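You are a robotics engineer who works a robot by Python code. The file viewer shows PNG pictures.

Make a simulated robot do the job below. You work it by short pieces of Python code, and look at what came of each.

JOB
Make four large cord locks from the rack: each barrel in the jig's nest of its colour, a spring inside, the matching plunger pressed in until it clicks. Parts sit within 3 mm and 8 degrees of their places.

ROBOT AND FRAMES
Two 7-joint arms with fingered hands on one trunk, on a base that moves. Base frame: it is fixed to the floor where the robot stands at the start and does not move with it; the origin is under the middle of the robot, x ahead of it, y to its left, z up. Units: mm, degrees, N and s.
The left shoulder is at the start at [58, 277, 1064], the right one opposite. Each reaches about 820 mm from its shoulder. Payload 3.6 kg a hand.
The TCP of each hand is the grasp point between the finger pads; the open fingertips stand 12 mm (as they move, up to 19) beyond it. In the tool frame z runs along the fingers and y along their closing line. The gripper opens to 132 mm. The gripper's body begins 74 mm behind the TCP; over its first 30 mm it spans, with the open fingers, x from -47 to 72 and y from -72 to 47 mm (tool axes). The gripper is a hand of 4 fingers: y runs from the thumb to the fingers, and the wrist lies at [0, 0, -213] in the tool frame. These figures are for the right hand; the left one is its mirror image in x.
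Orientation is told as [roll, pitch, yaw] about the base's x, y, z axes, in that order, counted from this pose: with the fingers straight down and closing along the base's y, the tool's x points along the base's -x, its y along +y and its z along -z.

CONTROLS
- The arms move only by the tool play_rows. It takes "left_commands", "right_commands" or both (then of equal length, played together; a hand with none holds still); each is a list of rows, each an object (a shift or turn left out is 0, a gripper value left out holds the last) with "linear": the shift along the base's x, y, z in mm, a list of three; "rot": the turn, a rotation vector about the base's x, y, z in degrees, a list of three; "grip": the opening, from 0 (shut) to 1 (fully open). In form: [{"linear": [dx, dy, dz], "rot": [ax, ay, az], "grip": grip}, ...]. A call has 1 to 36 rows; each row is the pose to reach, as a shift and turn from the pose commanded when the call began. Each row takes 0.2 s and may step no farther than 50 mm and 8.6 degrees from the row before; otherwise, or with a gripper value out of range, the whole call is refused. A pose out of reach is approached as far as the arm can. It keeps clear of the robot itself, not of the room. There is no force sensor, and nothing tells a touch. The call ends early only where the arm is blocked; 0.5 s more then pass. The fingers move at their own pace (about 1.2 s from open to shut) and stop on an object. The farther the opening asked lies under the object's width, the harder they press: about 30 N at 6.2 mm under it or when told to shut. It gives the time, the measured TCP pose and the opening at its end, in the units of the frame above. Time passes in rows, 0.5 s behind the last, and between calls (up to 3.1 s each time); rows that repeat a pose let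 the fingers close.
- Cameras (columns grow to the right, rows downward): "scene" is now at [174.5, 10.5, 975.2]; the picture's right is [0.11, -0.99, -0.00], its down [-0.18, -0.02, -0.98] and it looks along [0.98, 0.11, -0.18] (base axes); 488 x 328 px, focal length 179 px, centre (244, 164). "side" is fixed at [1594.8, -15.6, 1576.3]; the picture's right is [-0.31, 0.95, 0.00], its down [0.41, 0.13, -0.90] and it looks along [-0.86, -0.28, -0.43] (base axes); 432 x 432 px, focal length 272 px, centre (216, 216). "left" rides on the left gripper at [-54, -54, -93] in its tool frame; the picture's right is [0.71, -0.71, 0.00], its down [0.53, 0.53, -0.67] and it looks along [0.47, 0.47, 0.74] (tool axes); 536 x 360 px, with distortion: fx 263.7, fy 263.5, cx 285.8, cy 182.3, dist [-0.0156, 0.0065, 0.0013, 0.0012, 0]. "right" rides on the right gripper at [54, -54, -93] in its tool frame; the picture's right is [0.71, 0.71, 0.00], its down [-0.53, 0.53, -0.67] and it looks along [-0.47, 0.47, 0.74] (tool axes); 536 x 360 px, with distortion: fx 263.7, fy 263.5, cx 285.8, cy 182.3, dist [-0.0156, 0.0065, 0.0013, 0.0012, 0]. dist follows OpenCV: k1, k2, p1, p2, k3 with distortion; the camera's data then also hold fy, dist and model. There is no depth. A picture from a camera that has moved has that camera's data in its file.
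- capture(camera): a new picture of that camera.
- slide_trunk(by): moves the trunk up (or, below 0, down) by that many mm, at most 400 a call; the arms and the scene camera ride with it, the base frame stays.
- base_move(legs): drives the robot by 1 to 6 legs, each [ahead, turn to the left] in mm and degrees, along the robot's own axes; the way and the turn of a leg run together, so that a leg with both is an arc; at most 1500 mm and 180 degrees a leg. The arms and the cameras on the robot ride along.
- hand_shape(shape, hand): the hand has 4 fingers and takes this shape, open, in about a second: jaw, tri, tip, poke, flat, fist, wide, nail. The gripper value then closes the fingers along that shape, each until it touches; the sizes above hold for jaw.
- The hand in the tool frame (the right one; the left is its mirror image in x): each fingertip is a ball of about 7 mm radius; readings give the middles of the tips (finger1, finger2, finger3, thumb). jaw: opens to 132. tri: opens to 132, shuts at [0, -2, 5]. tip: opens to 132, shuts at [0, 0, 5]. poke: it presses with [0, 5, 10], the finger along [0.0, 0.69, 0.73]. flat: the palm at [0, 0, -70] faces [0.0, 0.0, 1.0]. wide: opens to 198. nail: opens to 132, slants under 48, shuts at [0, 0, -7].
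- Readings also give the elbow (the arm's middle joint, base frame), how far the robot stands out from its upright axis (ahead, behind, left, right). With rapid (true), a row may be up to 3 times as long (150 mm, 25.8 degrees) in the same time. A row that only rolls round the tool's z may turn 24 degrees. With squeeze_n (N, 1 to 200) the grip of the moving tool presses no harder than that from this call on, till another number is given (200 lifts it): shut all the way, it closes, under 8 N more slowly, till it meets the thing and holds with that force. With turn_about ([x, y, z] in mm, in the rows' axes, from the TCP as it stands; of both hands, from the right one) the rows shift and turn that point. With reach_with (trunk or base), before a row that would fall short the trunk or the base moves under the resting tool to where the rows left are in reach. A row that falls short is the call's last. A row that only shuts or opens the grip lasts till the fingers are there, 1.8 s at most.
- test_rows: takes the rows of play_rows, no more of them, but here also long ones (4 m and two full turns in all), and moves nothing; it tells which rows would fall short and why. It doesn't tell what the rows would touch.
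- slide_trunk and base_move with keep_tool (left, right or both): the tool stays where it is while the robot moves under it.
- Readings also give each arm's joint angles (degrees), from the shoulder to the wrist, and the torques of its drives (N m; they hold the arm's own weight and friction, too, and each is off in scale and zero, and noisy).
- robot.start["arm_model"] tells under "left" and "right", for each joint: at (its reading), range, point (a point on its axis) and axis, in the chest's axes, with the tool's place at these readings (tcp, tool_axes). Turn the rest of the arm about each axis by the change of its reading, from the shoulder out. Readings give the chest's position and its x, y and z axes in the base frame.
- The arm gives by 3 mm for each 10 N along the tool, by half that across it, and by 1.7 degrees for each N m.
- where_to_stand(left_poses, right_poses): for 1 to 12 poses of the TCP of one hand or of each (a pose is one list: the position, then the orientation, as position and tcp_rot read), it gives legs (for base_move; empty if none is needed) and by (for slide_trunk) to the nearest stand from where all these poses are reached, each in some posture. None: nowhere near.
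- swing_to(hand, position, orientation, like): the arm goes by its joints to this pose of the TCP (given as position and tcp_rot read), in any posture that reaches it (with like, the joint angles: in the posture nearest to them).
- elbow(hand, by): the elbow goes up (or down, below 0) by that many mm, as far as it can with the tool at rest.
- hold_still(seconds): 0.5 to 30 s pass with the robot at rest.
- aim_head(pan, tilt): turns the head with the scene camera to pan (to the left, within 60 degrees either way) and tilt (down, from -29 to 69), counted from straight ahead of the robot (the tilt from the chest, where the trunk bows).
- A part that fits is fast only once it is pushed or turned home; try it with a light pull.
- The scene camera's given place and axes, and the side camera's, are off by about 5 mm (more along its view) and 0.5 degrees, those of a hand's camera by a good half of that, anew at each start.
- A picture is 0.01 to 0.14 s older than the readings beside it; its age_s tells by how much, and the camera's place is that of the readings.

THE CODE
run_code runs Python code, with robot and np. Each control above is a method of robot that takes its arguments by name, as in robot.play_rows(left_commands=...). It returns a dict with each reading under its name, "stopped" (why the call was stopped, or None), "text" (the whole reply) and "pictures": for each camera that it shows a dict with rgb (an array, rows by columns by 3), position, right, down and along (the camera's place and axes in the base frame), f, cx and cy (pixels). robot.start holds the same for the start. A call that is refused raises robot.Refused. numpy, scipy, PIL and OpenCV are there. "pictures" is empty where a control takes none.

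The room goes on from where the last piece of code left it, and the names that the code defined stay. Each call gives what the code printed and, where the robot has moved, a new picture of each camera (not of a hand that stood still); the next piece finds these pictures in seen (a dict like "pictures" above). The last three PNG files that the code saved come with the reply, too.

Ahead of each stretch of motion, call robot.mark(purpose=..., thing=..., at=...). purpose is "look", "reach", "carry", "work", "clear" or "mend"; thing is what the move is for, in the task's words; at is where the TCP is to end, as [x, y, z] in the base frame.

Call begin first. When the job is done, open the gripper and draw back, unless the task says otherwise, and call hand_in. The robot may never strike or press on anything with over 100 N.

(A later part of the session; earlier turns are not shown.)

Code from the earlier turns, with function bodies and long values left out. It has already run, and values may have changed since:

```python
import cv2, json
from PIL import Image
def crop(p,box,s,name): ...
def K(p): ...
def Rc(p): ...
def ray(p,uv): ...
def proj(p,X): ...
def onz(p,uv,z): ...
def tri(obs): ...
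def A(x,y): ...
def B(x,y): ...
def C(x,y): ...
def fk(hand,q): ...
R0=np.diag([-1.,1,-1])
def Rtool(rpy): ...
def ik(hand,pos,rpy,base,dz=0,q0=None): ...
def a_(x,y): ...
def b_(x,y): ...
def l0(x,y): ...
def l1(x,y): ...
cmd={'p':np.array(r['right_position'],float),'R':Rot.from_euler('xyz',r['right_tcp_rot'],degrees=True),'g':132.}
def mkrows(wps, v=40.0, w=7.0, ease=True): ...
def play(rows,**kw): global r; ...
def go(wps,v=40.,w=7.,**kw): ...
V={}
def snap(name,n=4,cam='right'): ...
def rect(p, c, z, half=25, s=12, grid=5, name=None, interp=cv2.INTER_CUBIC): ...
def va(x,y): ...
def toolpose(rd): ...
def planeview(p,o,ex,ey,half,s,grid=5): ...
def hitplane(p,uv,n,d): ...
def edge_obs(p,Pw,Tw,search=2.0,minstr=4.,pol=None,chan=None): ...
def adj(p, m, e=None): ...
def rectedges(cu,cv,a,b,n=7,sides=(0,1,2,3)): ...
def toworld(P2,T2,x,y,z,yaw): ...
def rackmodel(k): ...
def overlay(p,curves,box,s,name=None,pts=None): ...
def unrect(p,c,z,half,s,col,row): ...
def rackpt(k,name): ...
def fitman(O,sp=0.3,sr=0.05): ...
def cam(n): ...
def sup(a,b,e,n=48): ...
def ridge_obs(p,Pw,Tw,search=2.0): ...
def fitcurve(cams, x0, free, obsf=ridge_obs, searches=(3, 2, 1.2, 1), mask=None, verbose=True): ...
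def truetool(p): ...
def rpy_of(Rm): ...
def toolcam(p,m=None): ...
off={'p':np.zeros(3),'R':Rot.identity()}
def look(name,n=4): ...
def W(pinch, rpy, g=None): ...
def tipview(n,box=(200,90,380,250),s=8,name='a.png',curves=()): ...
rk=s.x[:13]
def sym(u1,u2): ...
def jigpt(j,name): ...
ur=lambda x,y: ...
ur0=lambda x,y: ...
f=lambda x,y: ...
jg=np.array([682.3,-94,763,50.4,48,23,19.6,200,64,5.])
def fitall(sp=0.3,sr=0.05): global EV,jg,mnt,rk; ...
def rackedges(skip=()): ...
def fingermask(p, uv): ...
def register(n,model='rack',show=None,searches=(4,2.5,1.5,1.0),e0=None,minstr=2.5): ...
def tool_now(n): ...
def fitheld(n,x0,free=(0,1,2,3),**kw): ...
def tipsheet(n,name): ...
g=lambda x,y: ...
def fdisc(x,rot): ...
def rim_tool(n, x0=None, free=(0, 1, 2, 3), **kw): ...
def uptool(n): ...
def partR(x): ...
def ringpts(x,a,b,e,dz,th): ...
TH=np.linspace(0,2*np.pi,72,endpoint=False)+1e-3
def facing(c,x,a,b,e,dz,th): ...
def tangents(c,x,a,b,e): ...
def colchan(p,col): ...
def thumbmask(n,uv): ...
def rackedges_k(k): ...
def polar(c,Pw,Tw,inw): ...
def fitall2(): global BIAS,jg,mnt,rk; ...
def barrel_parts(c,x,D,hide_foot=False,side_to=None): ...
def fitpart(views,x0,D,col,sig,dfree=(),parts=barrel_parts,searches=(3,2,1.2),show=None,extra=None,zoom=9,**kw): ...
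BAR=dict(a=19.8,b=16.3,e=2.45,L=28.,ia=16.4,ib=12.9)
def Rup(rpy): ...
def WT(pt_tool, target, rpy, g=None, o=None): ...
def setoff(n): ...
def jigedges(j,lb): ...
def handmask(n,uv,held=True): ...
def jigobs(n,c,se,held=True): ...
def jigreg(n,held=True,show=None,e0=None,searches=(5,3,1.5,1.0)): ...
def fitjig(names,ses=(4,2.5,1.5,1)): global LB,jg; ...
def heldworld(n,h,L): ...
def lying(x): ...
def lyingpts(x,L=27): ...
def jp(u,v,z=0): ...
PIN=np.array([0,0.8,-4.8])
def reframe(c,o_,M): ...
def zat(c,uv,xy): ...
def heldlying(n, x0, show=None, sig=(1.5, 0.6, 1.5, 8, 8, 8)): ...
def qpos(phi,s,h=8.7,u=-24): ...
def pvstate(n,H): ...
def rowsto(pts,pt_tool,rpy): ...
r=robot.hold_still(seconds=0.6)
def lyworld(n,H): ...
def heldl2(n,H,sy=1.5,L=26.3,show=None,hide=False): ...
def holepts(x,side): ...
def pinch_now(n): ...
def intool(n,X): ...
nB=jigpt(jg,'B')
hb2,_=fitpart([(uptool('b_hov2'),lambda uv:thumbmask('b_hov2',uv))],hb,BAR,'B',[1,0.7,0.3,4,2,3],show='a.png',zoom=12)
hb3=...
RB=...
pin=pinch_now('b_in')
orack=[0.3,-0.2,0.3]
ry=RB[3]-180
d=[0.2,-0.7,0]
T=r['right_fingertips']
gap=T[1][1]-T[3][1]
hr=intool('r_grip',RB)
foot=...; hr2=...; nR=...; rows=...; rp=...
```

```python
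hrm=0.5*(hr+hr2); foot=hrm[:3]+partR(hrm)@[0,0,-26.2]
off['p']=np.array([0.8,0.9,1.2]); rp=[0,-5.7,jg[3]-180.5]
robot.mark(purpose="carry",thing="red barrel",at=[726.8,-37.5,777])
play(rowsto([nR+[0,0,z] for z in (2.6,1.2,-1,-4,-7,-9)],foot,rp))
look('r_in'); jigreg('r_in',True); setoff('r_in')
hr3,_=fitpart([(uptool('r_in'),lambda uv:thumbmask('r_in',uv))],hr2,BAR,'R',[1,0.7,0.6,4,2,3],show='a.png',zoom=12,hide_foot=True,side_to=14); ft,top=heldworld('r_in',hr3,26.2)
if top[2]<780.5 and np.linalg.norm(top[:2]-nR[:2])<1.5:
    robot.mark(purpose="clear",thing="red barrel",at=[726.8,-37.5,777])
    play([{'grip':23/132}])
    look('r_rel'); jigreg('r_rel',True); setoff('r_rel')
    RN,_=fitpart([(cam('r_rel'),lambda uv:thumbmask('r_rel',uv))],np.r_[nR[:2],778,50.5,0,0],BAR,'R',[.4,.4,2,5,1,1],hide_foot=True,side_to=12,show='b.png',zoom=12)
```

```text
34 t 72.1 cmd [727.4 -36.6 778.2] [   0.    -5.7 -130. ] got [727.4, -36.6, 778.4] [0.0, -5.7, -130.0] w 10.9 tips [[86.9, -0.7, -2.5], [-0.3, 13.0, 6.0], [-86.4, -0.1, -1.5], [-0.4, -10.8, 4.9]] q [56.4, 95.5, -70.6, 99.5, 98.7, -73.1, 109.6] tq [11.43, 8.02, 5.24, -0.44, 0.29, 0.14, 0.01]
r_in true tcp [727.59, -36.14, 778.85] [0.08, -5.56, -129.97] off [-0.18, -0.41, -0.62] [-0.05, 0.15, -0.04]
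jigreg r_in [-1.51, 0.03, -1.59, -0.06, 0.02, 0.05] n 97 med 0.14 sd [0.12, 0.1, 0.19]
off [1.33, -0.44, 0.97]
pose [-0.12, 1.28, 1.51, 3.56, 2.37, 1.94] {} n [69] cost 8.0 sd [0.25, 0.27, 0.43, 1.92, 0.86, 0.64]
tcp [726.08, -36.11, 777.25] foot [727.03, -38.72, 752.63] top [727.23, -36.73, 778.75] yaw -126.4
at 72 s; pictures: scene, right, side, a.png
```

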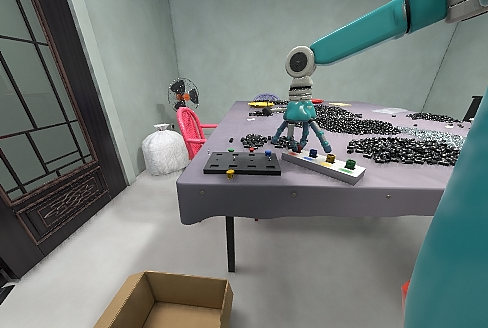

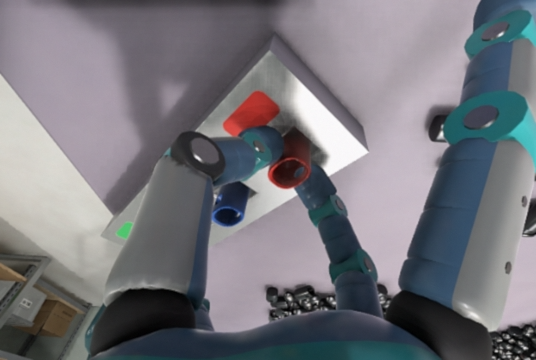

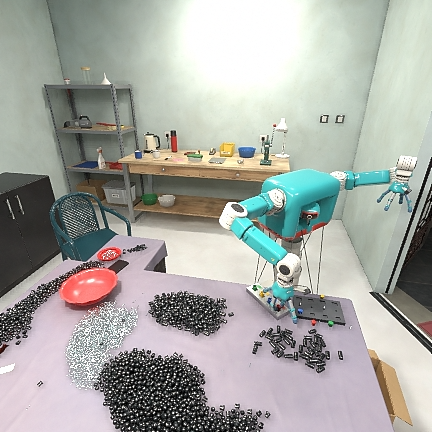

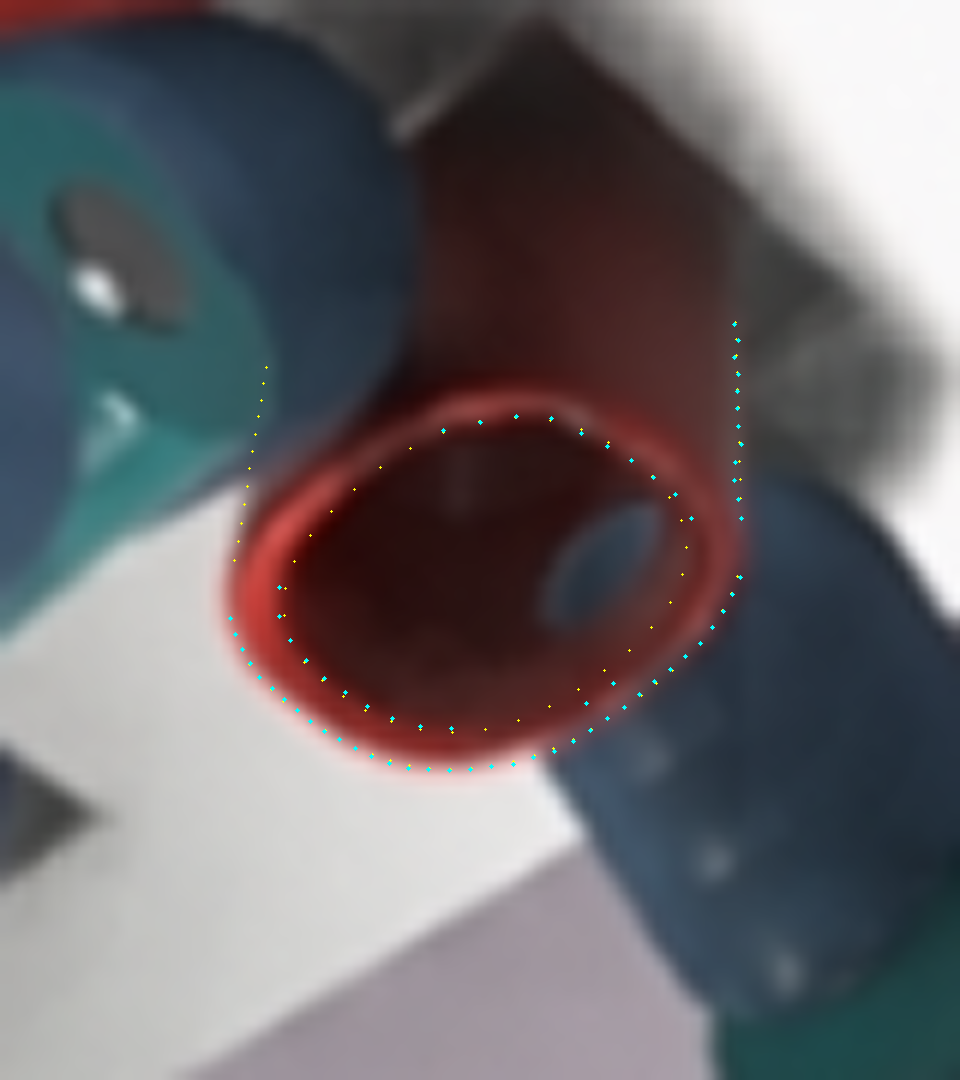

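```python
robot.mark(purpose="clear",thing="red barrel",at=[726.3,-37.5,777])
play([{'linear':[0.1,-1.3,-0.3]},{'linear':[0.1,-1.3,-0.3],'grip':23/132}])
look('r_rel'); jigreg('r_rel',True); setoff('r_rel')
RN,_=fitpart([(cam('r_rel'),lambda uv:thumbmask('r_rel',uv))],np.r_[nR[:2],778,50.5,0,0],BAR,'R',[.4,.4,2,5,1,1],hide_foot=True,side_to=12,show='b.png',zoom=8)
SP={'s1':np.r_[rackpt(rk,'h1')[:2],767],'s2':np.r_[rackpt(rk,'h3')[:2],767],'s3':np.array([727.5,125.5,758]),'s4':np.array([723,236,758])}
def sheet(X,names,half=22,s=7,curves=None,dz=-8):
    ims=[]
    for n in names:
        c=cam(n); u=proj(c,X+[0,0,dz])[0].astype(int); pad=cv2.copyMakeBorder(c['rgb'],60,60,60,60,cv2.BORDER_CONSTANT)
        u=np.clip(u,-30,[565,390]); im=cv2.resize(pad[u[1]+60-half:u[1]+60+half,u[0]+60-half:u[0]+60+half],None,fx=s,fy=s,interpolation=cv2.INTER_CUBIC)
        if curves is not None:
            for q in proj(c,curves): cv2.circle(im,(int((q[0]-u[0]+half)*s),int((q[1]-u[1]+half)*s)),1,(255,0,0),-1)
        cv2.putText(im,n,(3,14),cv2.FONT_HERSHEY_SIMPLEX,.5,(255,255,0),1); ims.append(im)
    return np.hstack(ims)
def springpts(X,L=18,d=5.6,ax=(0,0,1)):
    ax=np.array(ax,float); ring=np.c_[d/2*np.cos(TH[::4]),d/2*np.sin(TH[::4]),np.zeros(18)]
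    return np.vstack([X+ring,X+ring-L*ax])
SV={'s1':['v2b','y_grip','b_pre','ly_hov','r_pre'],'s2':['v1','g_pre2','g_l3','r_pre','y_grip'],'s3':['v1','v2b','y_pre2','b_hov','b_pre'],'s4':['v1','v2b','g_l3','g_pre2','y_hov']}
register('ly_hov')
Image.fromarray(np.vstack([sheet(SP[k],SV[k],curves=springpts(SP[k],18 if k>'s2' else 14)) for k in SP])).save('a.png')
```

```text
35 t 73.6 cmd [727.5 -37.9 777.9] [   0.    -5.7 -130. ] got [726.2, -37.1, 778.9] [-0.1, -5.7, -129.9] w 23.4 tips [[92.5, -0.2, -6.0], [0.2, 18.1, 5.3], [-93.4, 0.0, -6.5], [0.4, -17.1, 4.9]] q [56.2, 95.6, -70.6, 99.6, 98.8, -72.9, 109.5] tq [10.9, 9.85, 5.22, -1.53, -0.05, -0.11, 0.0]
r_rel true tcp [725.64, -37.77, 776.57] [-0.01, -5.67, -129.92] off [1.88, -0.08, 1.35] [-0.03, 0.01, -0.07]
jigreg r_rel [-0.16, 0.99, -0.17, -0.02, -0.02, 0.06] n 73 med 0.09 sd [0.14, 0.11, 0.19]
off [2.04, -1.07, 1.52]
pose [727.29, -38.69, 777.92, 55.53, -0.28, -0.35] {} n [87] cost 14.4 sd [0.06, 0.33, 0.34, 1.62, 0.6, 0.49]
reg ly_hov [-0.21, 0.14, -0.17, -0.0, 0.0, -0.0] n 11 med 0.12 sd [0.36, 0.49, 0.75]
at 74 s; pictures: scene, right, side, b.png, a.png
```

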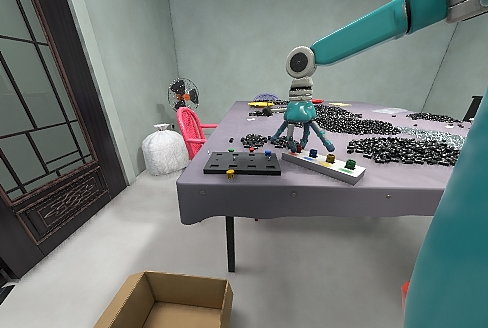

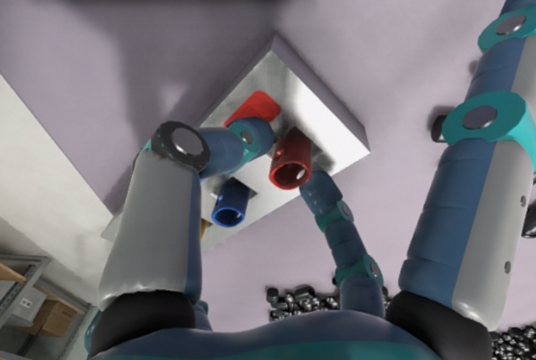

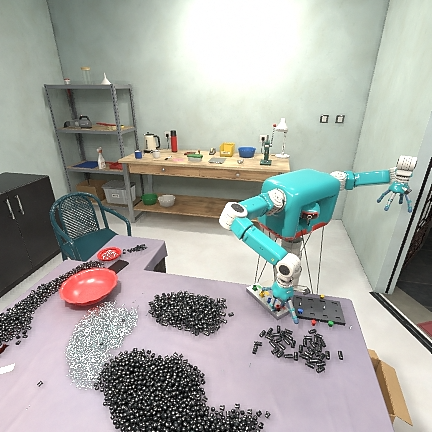

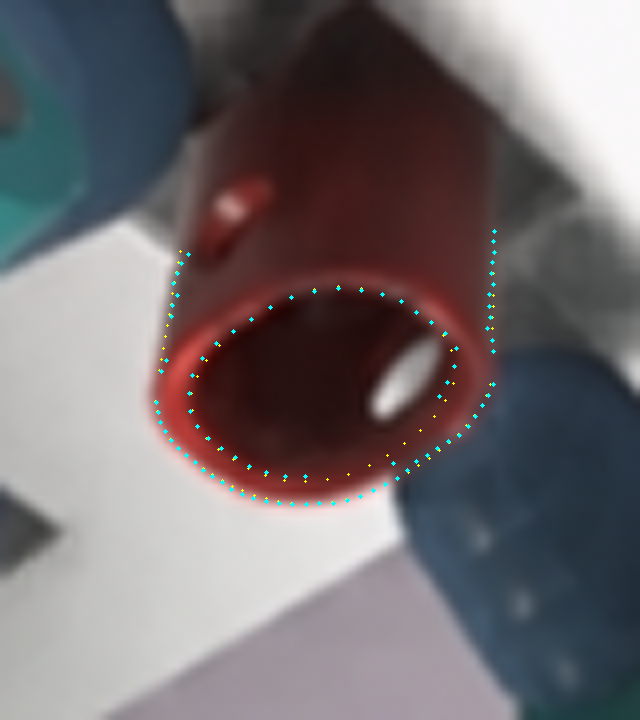

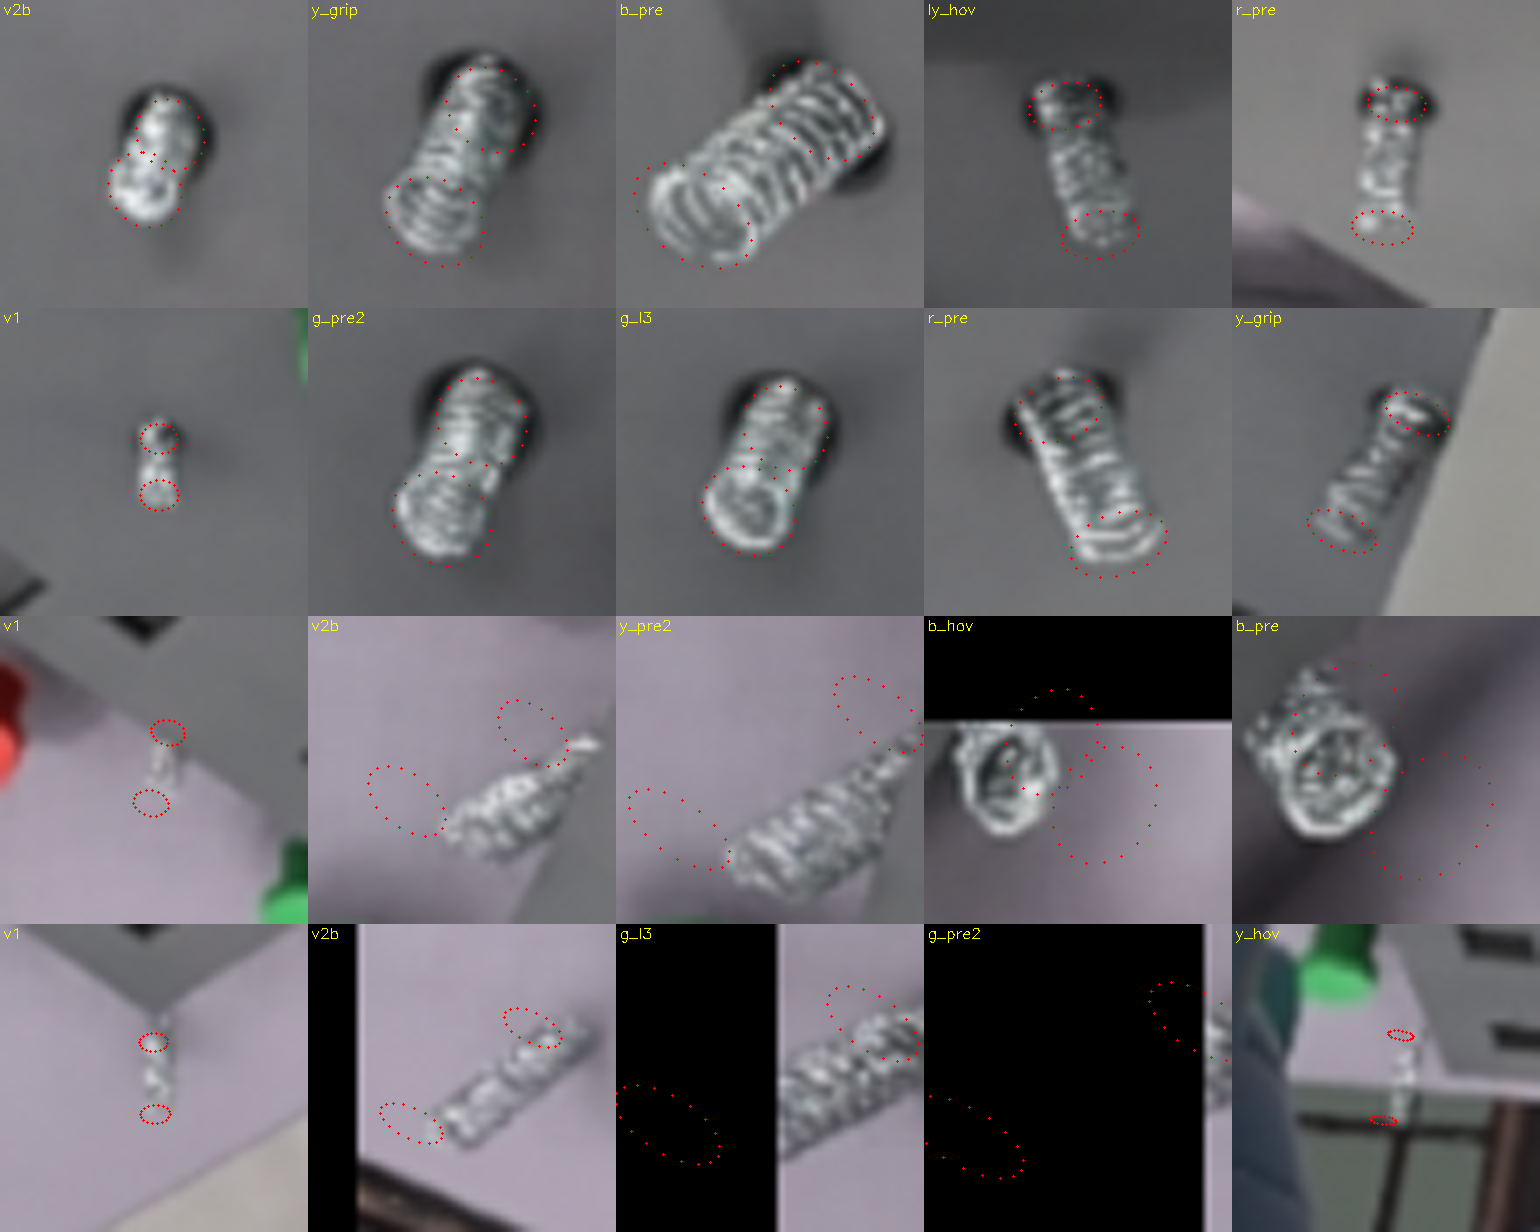

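```python
Image.fromarray(np.vstack([cv2.resize(V['v2b']['rgb'],None,fx=2.5,fy=2.5,interpolation=cv2.INTER_CUBIC),cv2.resize(V['r_rel']['rgb'],None,fx=2.5,fy=2.5,interpolation=cv2.INTER_CUBIC)])).save('a.png')
ims=[sheet(np.array(SP[k],float),SV[k],curves=springpts(np.array(SP[k],float))) for k in SP]
Image.fromarray(np.vstack(ims)).save('b.png')
ims=[sheet(np.array(SP[k],float),SV[k]) for k in SP]
Image.fromarray(np.vstack(ims)).save('c.png')
```

```text
at 74 s; pictures: a.png, b.png, c.png
```

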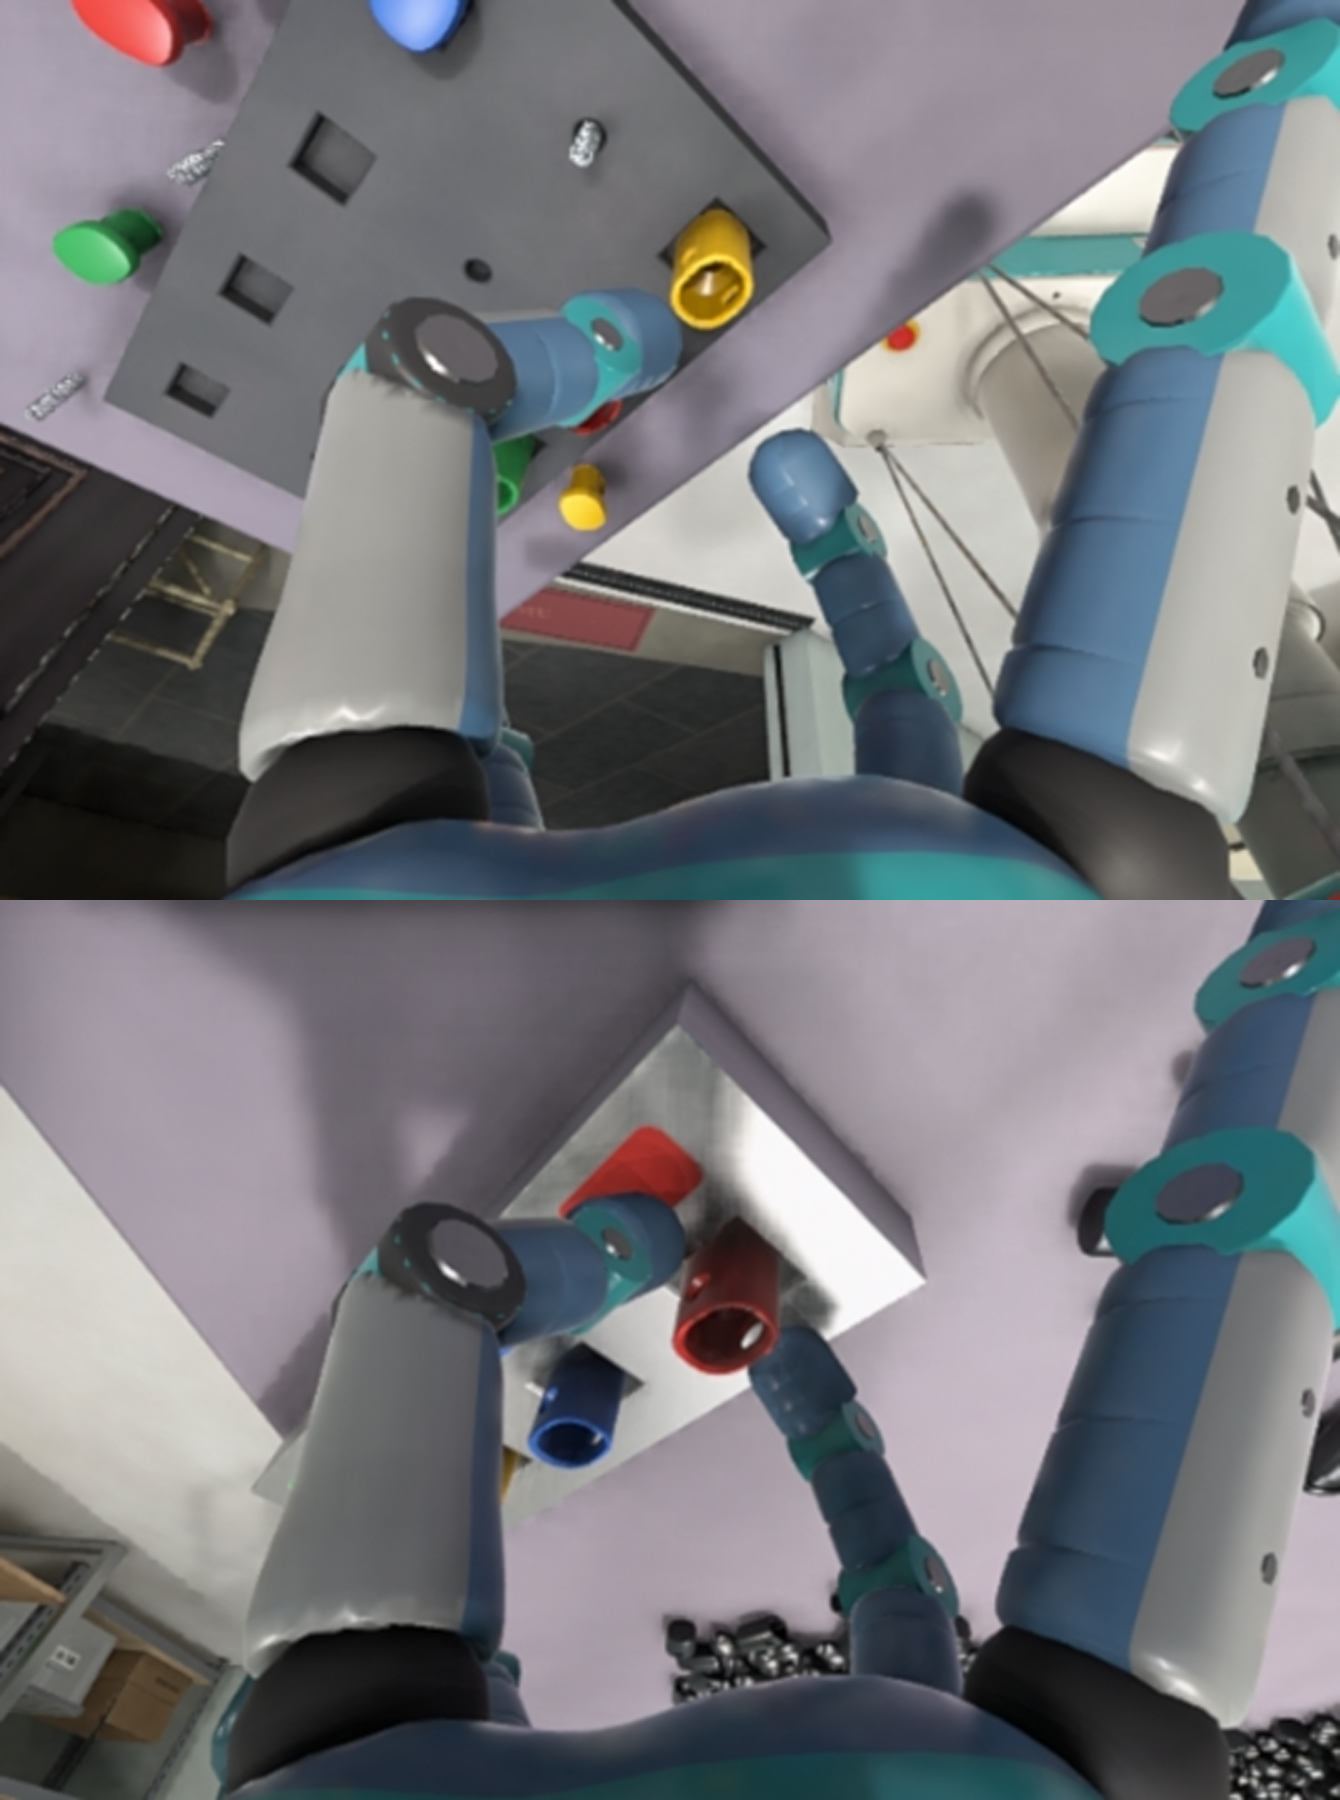

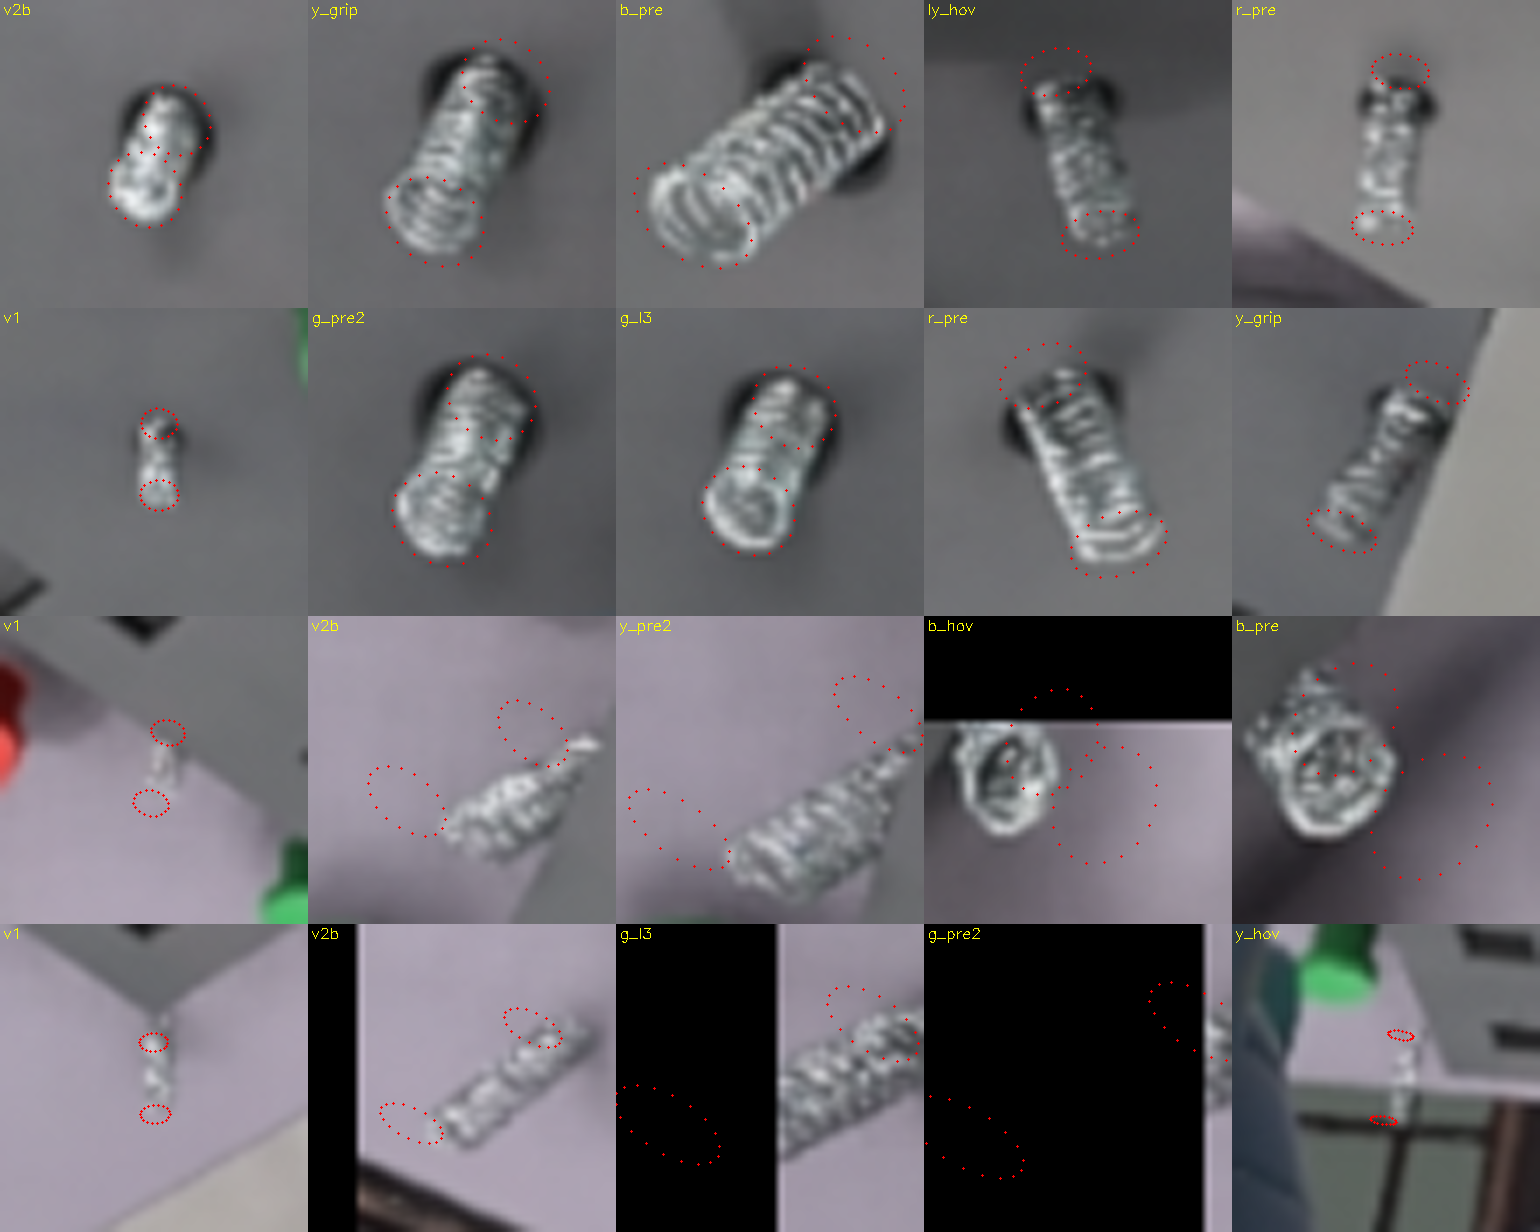

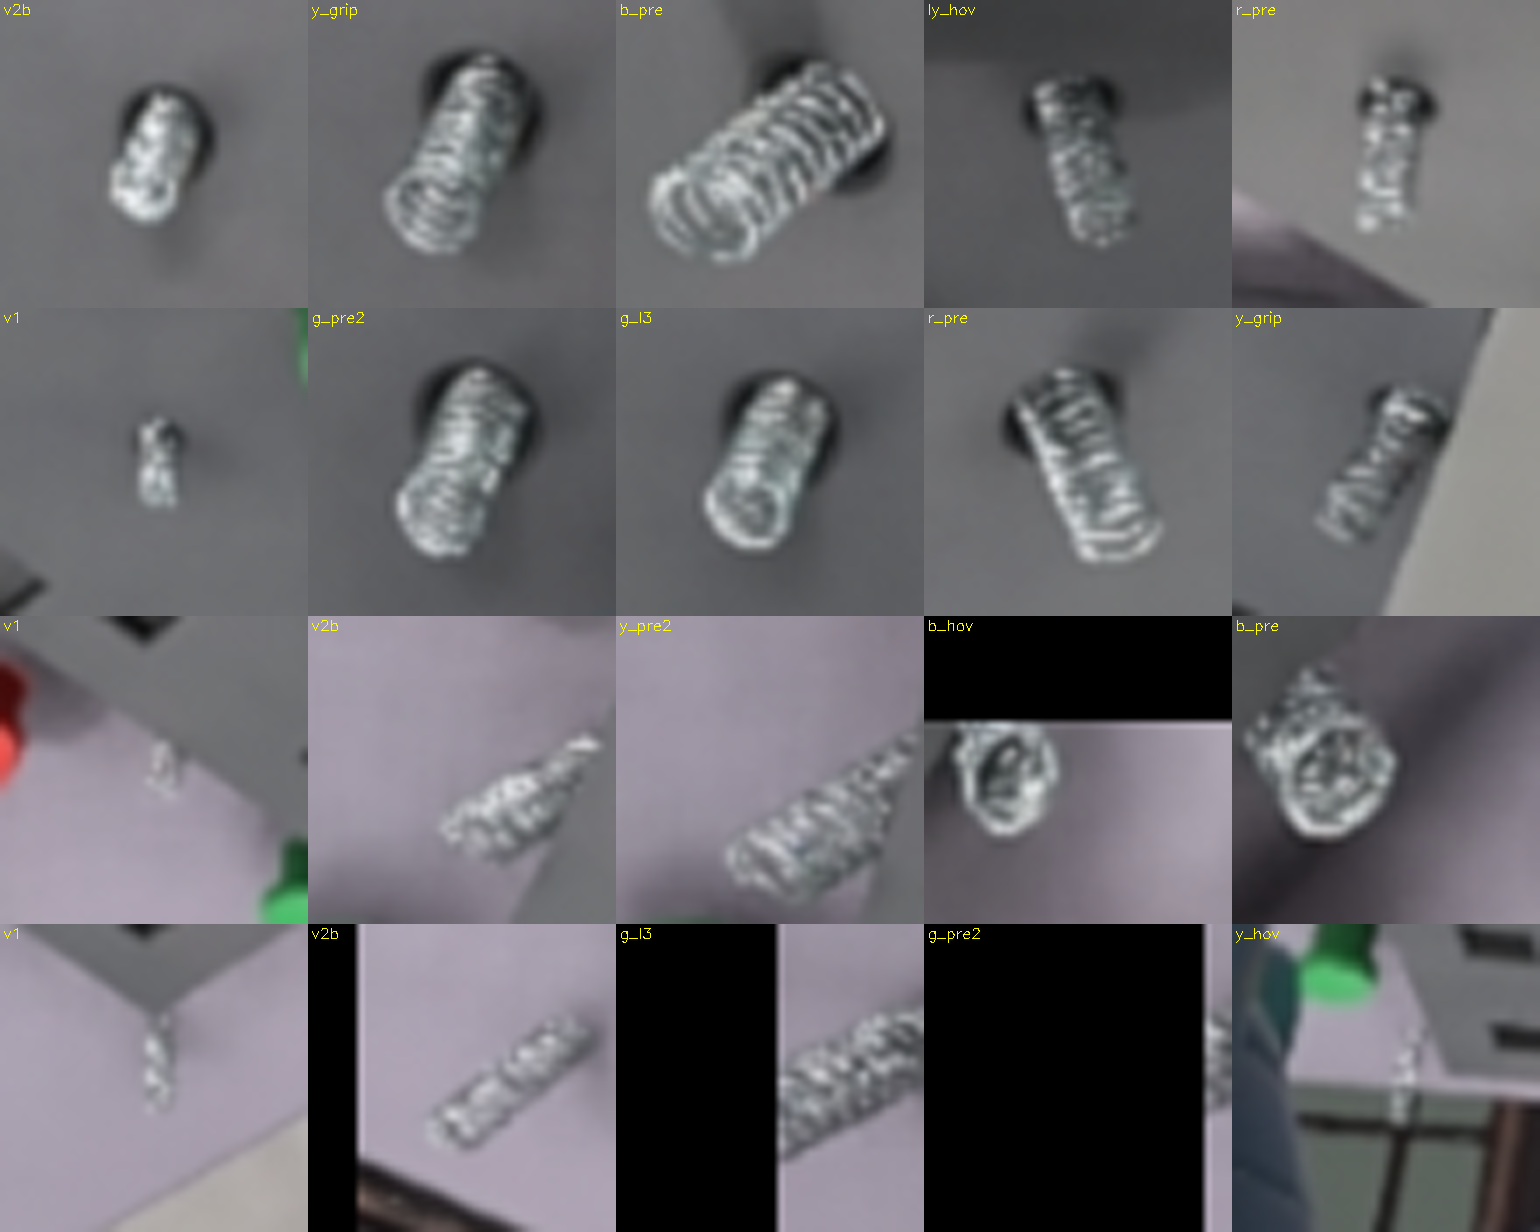

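```python
def shuv(X,n,px,half=22,s=7,dz=-8):
    u=proj(cam(n),np.array(X,float)+[0,0,dz])[0].astype(int); u=np.clip(u,-30,[565,390]); return u-half+np.array(px)/s
o3=[(cam(n),shuv(SP['s3'],n,px)) for n,px in [('v1',(163,169)),('v2b',(167,222)),('y_pre2',(154,252)),('b_hov',(84,169)),('b_pre',(105,162))]]
print(tri(o3))
o4=[(cam(n),shuv(SP['s4'],n,px)) for n,px in [('v1',(158,179)),('v2b',(147,206)),('y_hov',(168,196))]]
print(tri(o4))
print(onz(cam('v2b'),shuv(SP['s4'],'v2b',(262,106)),740))
o1=[(cam(n),shuv(SP['s1'],n,px)) for n,px in [('v2b',(144,190)),('y_grip',(124,213)),('b_pre',(88,218)),('ly_hov',(177,225)),('r_pre',(152,220))]]
print(tri(o1))
o2=[(cam(n),shuv(SP['s2'],n,px)) for n,px in [('v1',(158,185)),('g_pre2',(133,207)),('g_l3',(132,201)),('r_pre',(196,222)),('y_grip',(108,217))]]
print(tri(o2))
S=dict(s1=tri(o1)[0],s2=tri(o2)[0],s3=tri(o3)[0],s4=tri(o4)[0])
ims=[sheet(S[k],SV[k],curves=springpts(S[k],L=17,d=5.2)) for k in SP]
Image.fromarray(np.vstack(ims)).save('b.png')
```

```text
(array([722.4, 123.1, 758.9]), [array([-0.2, -0.2]), array([ 0.2, -0.4]), array([-0.3,  0.8]), array([ 0.6, -0.6]), array([-0. , -0.2])])
(array([719.4, 232.4, 758.8]), [array([ 0.1, -0.3]), array([0. , 0.2]), array([-0.3,  0.1])])
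[720.2 232.9 740. ]
(array([667.4,  44.2, 766.2]), [array([ 0.1, -0.4]), array([0.6, 0.4]), array([-0.1, -1.1]), array([-0.4,  0.5]), array([0.1, 0.1])])
(array([657.4, 140. , 766. ]), [array([0.3, 0. ]), array([-0.3, -0. ]), array([-0.2, -0.3]), array([-0. ,  0.6]), array([ 0.6, -0.2])])
at 74 s; pictures: b.png
```

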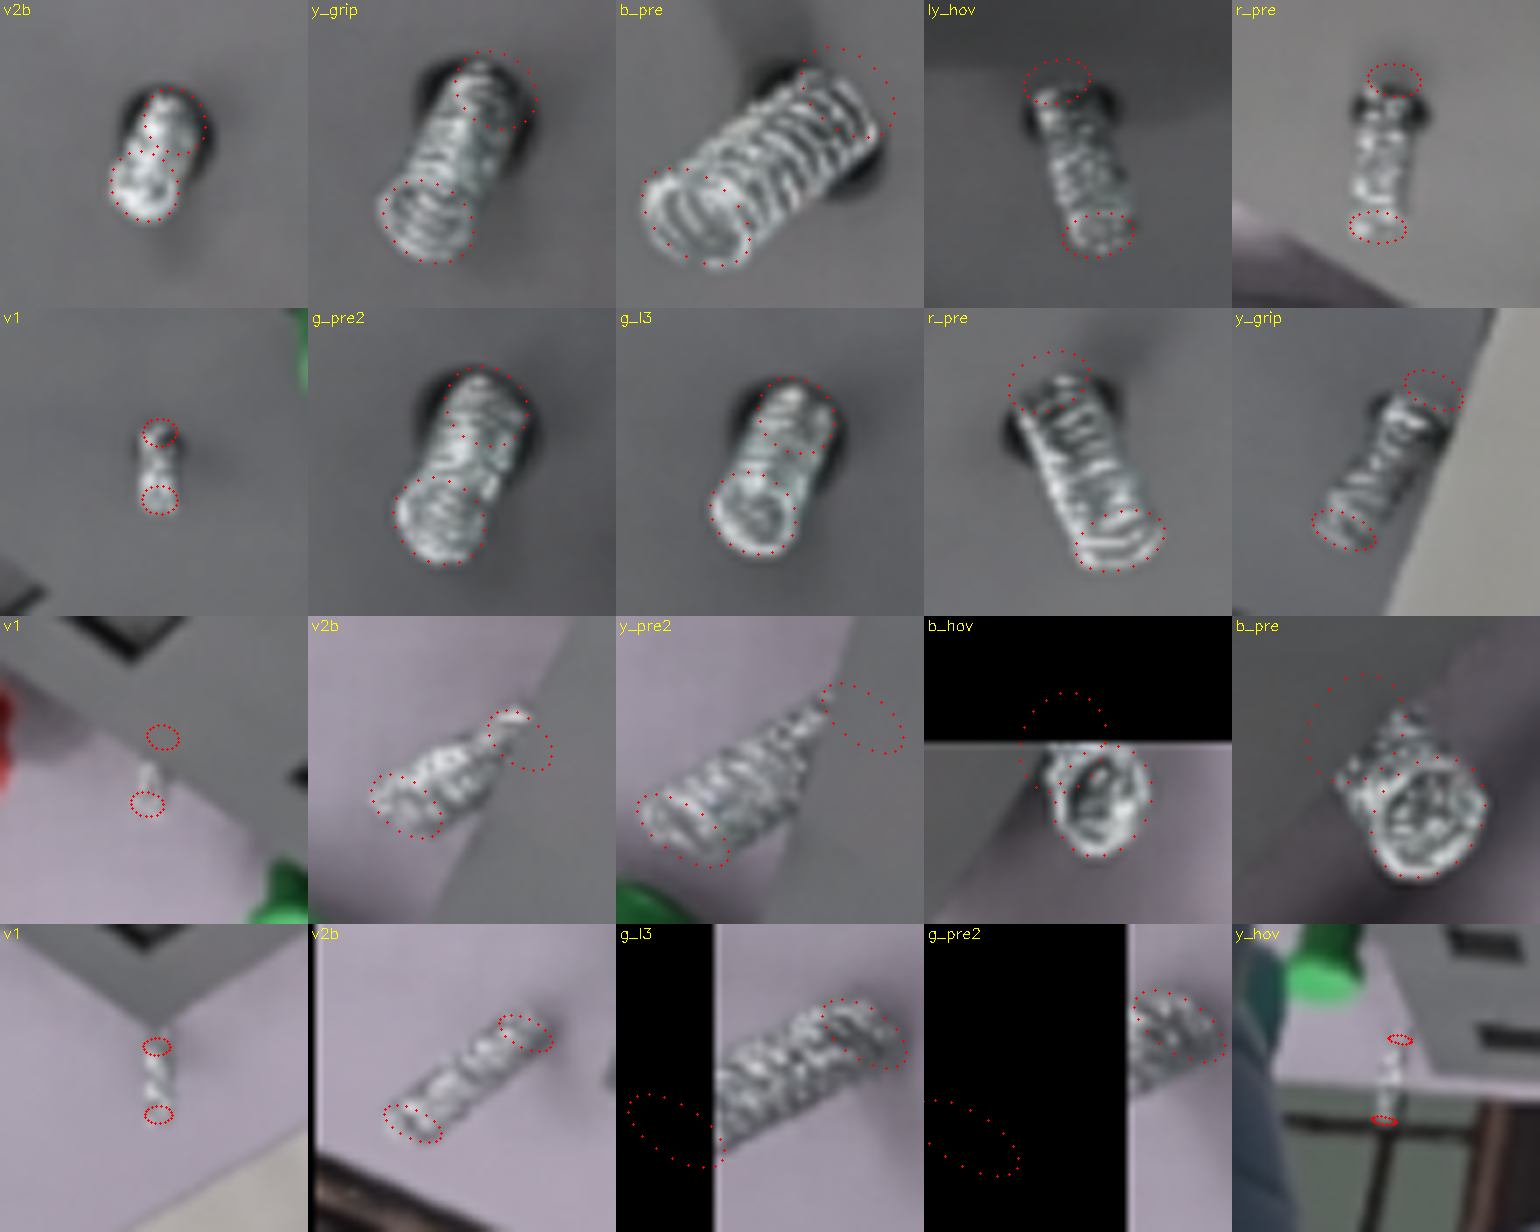

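```python
robot.mark(purpose='clear',thing='red barrel',at=[727,-37,797])
o_r=np.array([0.8,-0.6,0.6])
wps=[(cmd['p']+[0,0,17],[0,-5.7,-130],23),
     WT(PIN,[712,-17,796],[0,-3,-128],17,o=o_r),
     WT(PIN,[673,37,784],[0,0,-125],14,o=o_r),
     WT(PIN,[*S['s1'][:2],775],[0,0,-125],14,o=o_r)]
rows=mkrows(wps,v=25,w=6)
print(len(rows))
robot.mark(purpose='reach',thing='spring',at=[667,44,768])
play(rows)
look('s1_pre'); register('s1_pre',show='a.png'); print(pinch_now('s1_pre')); setoff('s1_pre')
tipview('s1_pre',name='b.png',curves=[(springpts(S['s1'],L=13,d=5.2),(255,255,0))])
```

```text
7
36 t 75.5 cmd [667.5  44.  780.4] [   0.    0. -125.] got [664.4, 43.3, 781.6] [0.2, -0.1, -125.2] w 13.1 tips [[95.6, 0.5, -8.9], [-0.3, 14.5, 4.9], [-96.0, 0.5, -8.3], [0.5, -13.7, 4.7]] q [62.6, 89.1, -71.5, 110.7, 90.7, -71.9, 124.9] tq [11.89, 7.28, 5.34, -1.09, -0.14, 0.08, -0.09]
s1_pre true tcp [665.92, 44.21, 781.37] [0.14, -0.15, -125.22] off [1.6, -0.2, -0.97] [0.2, 0.03, 0.22]
reg s1_pre [-1.19, -0.56, -0.89, 0.05, 0.02, 0.01] n 77 med 0.2 sd [0.18, 0.17, 0.1]
[665.4  43.2 775.7]
off [2.8, 0.37, -0.08]
at 75 s; pictures: scene, right, side, a.png, b.png
```

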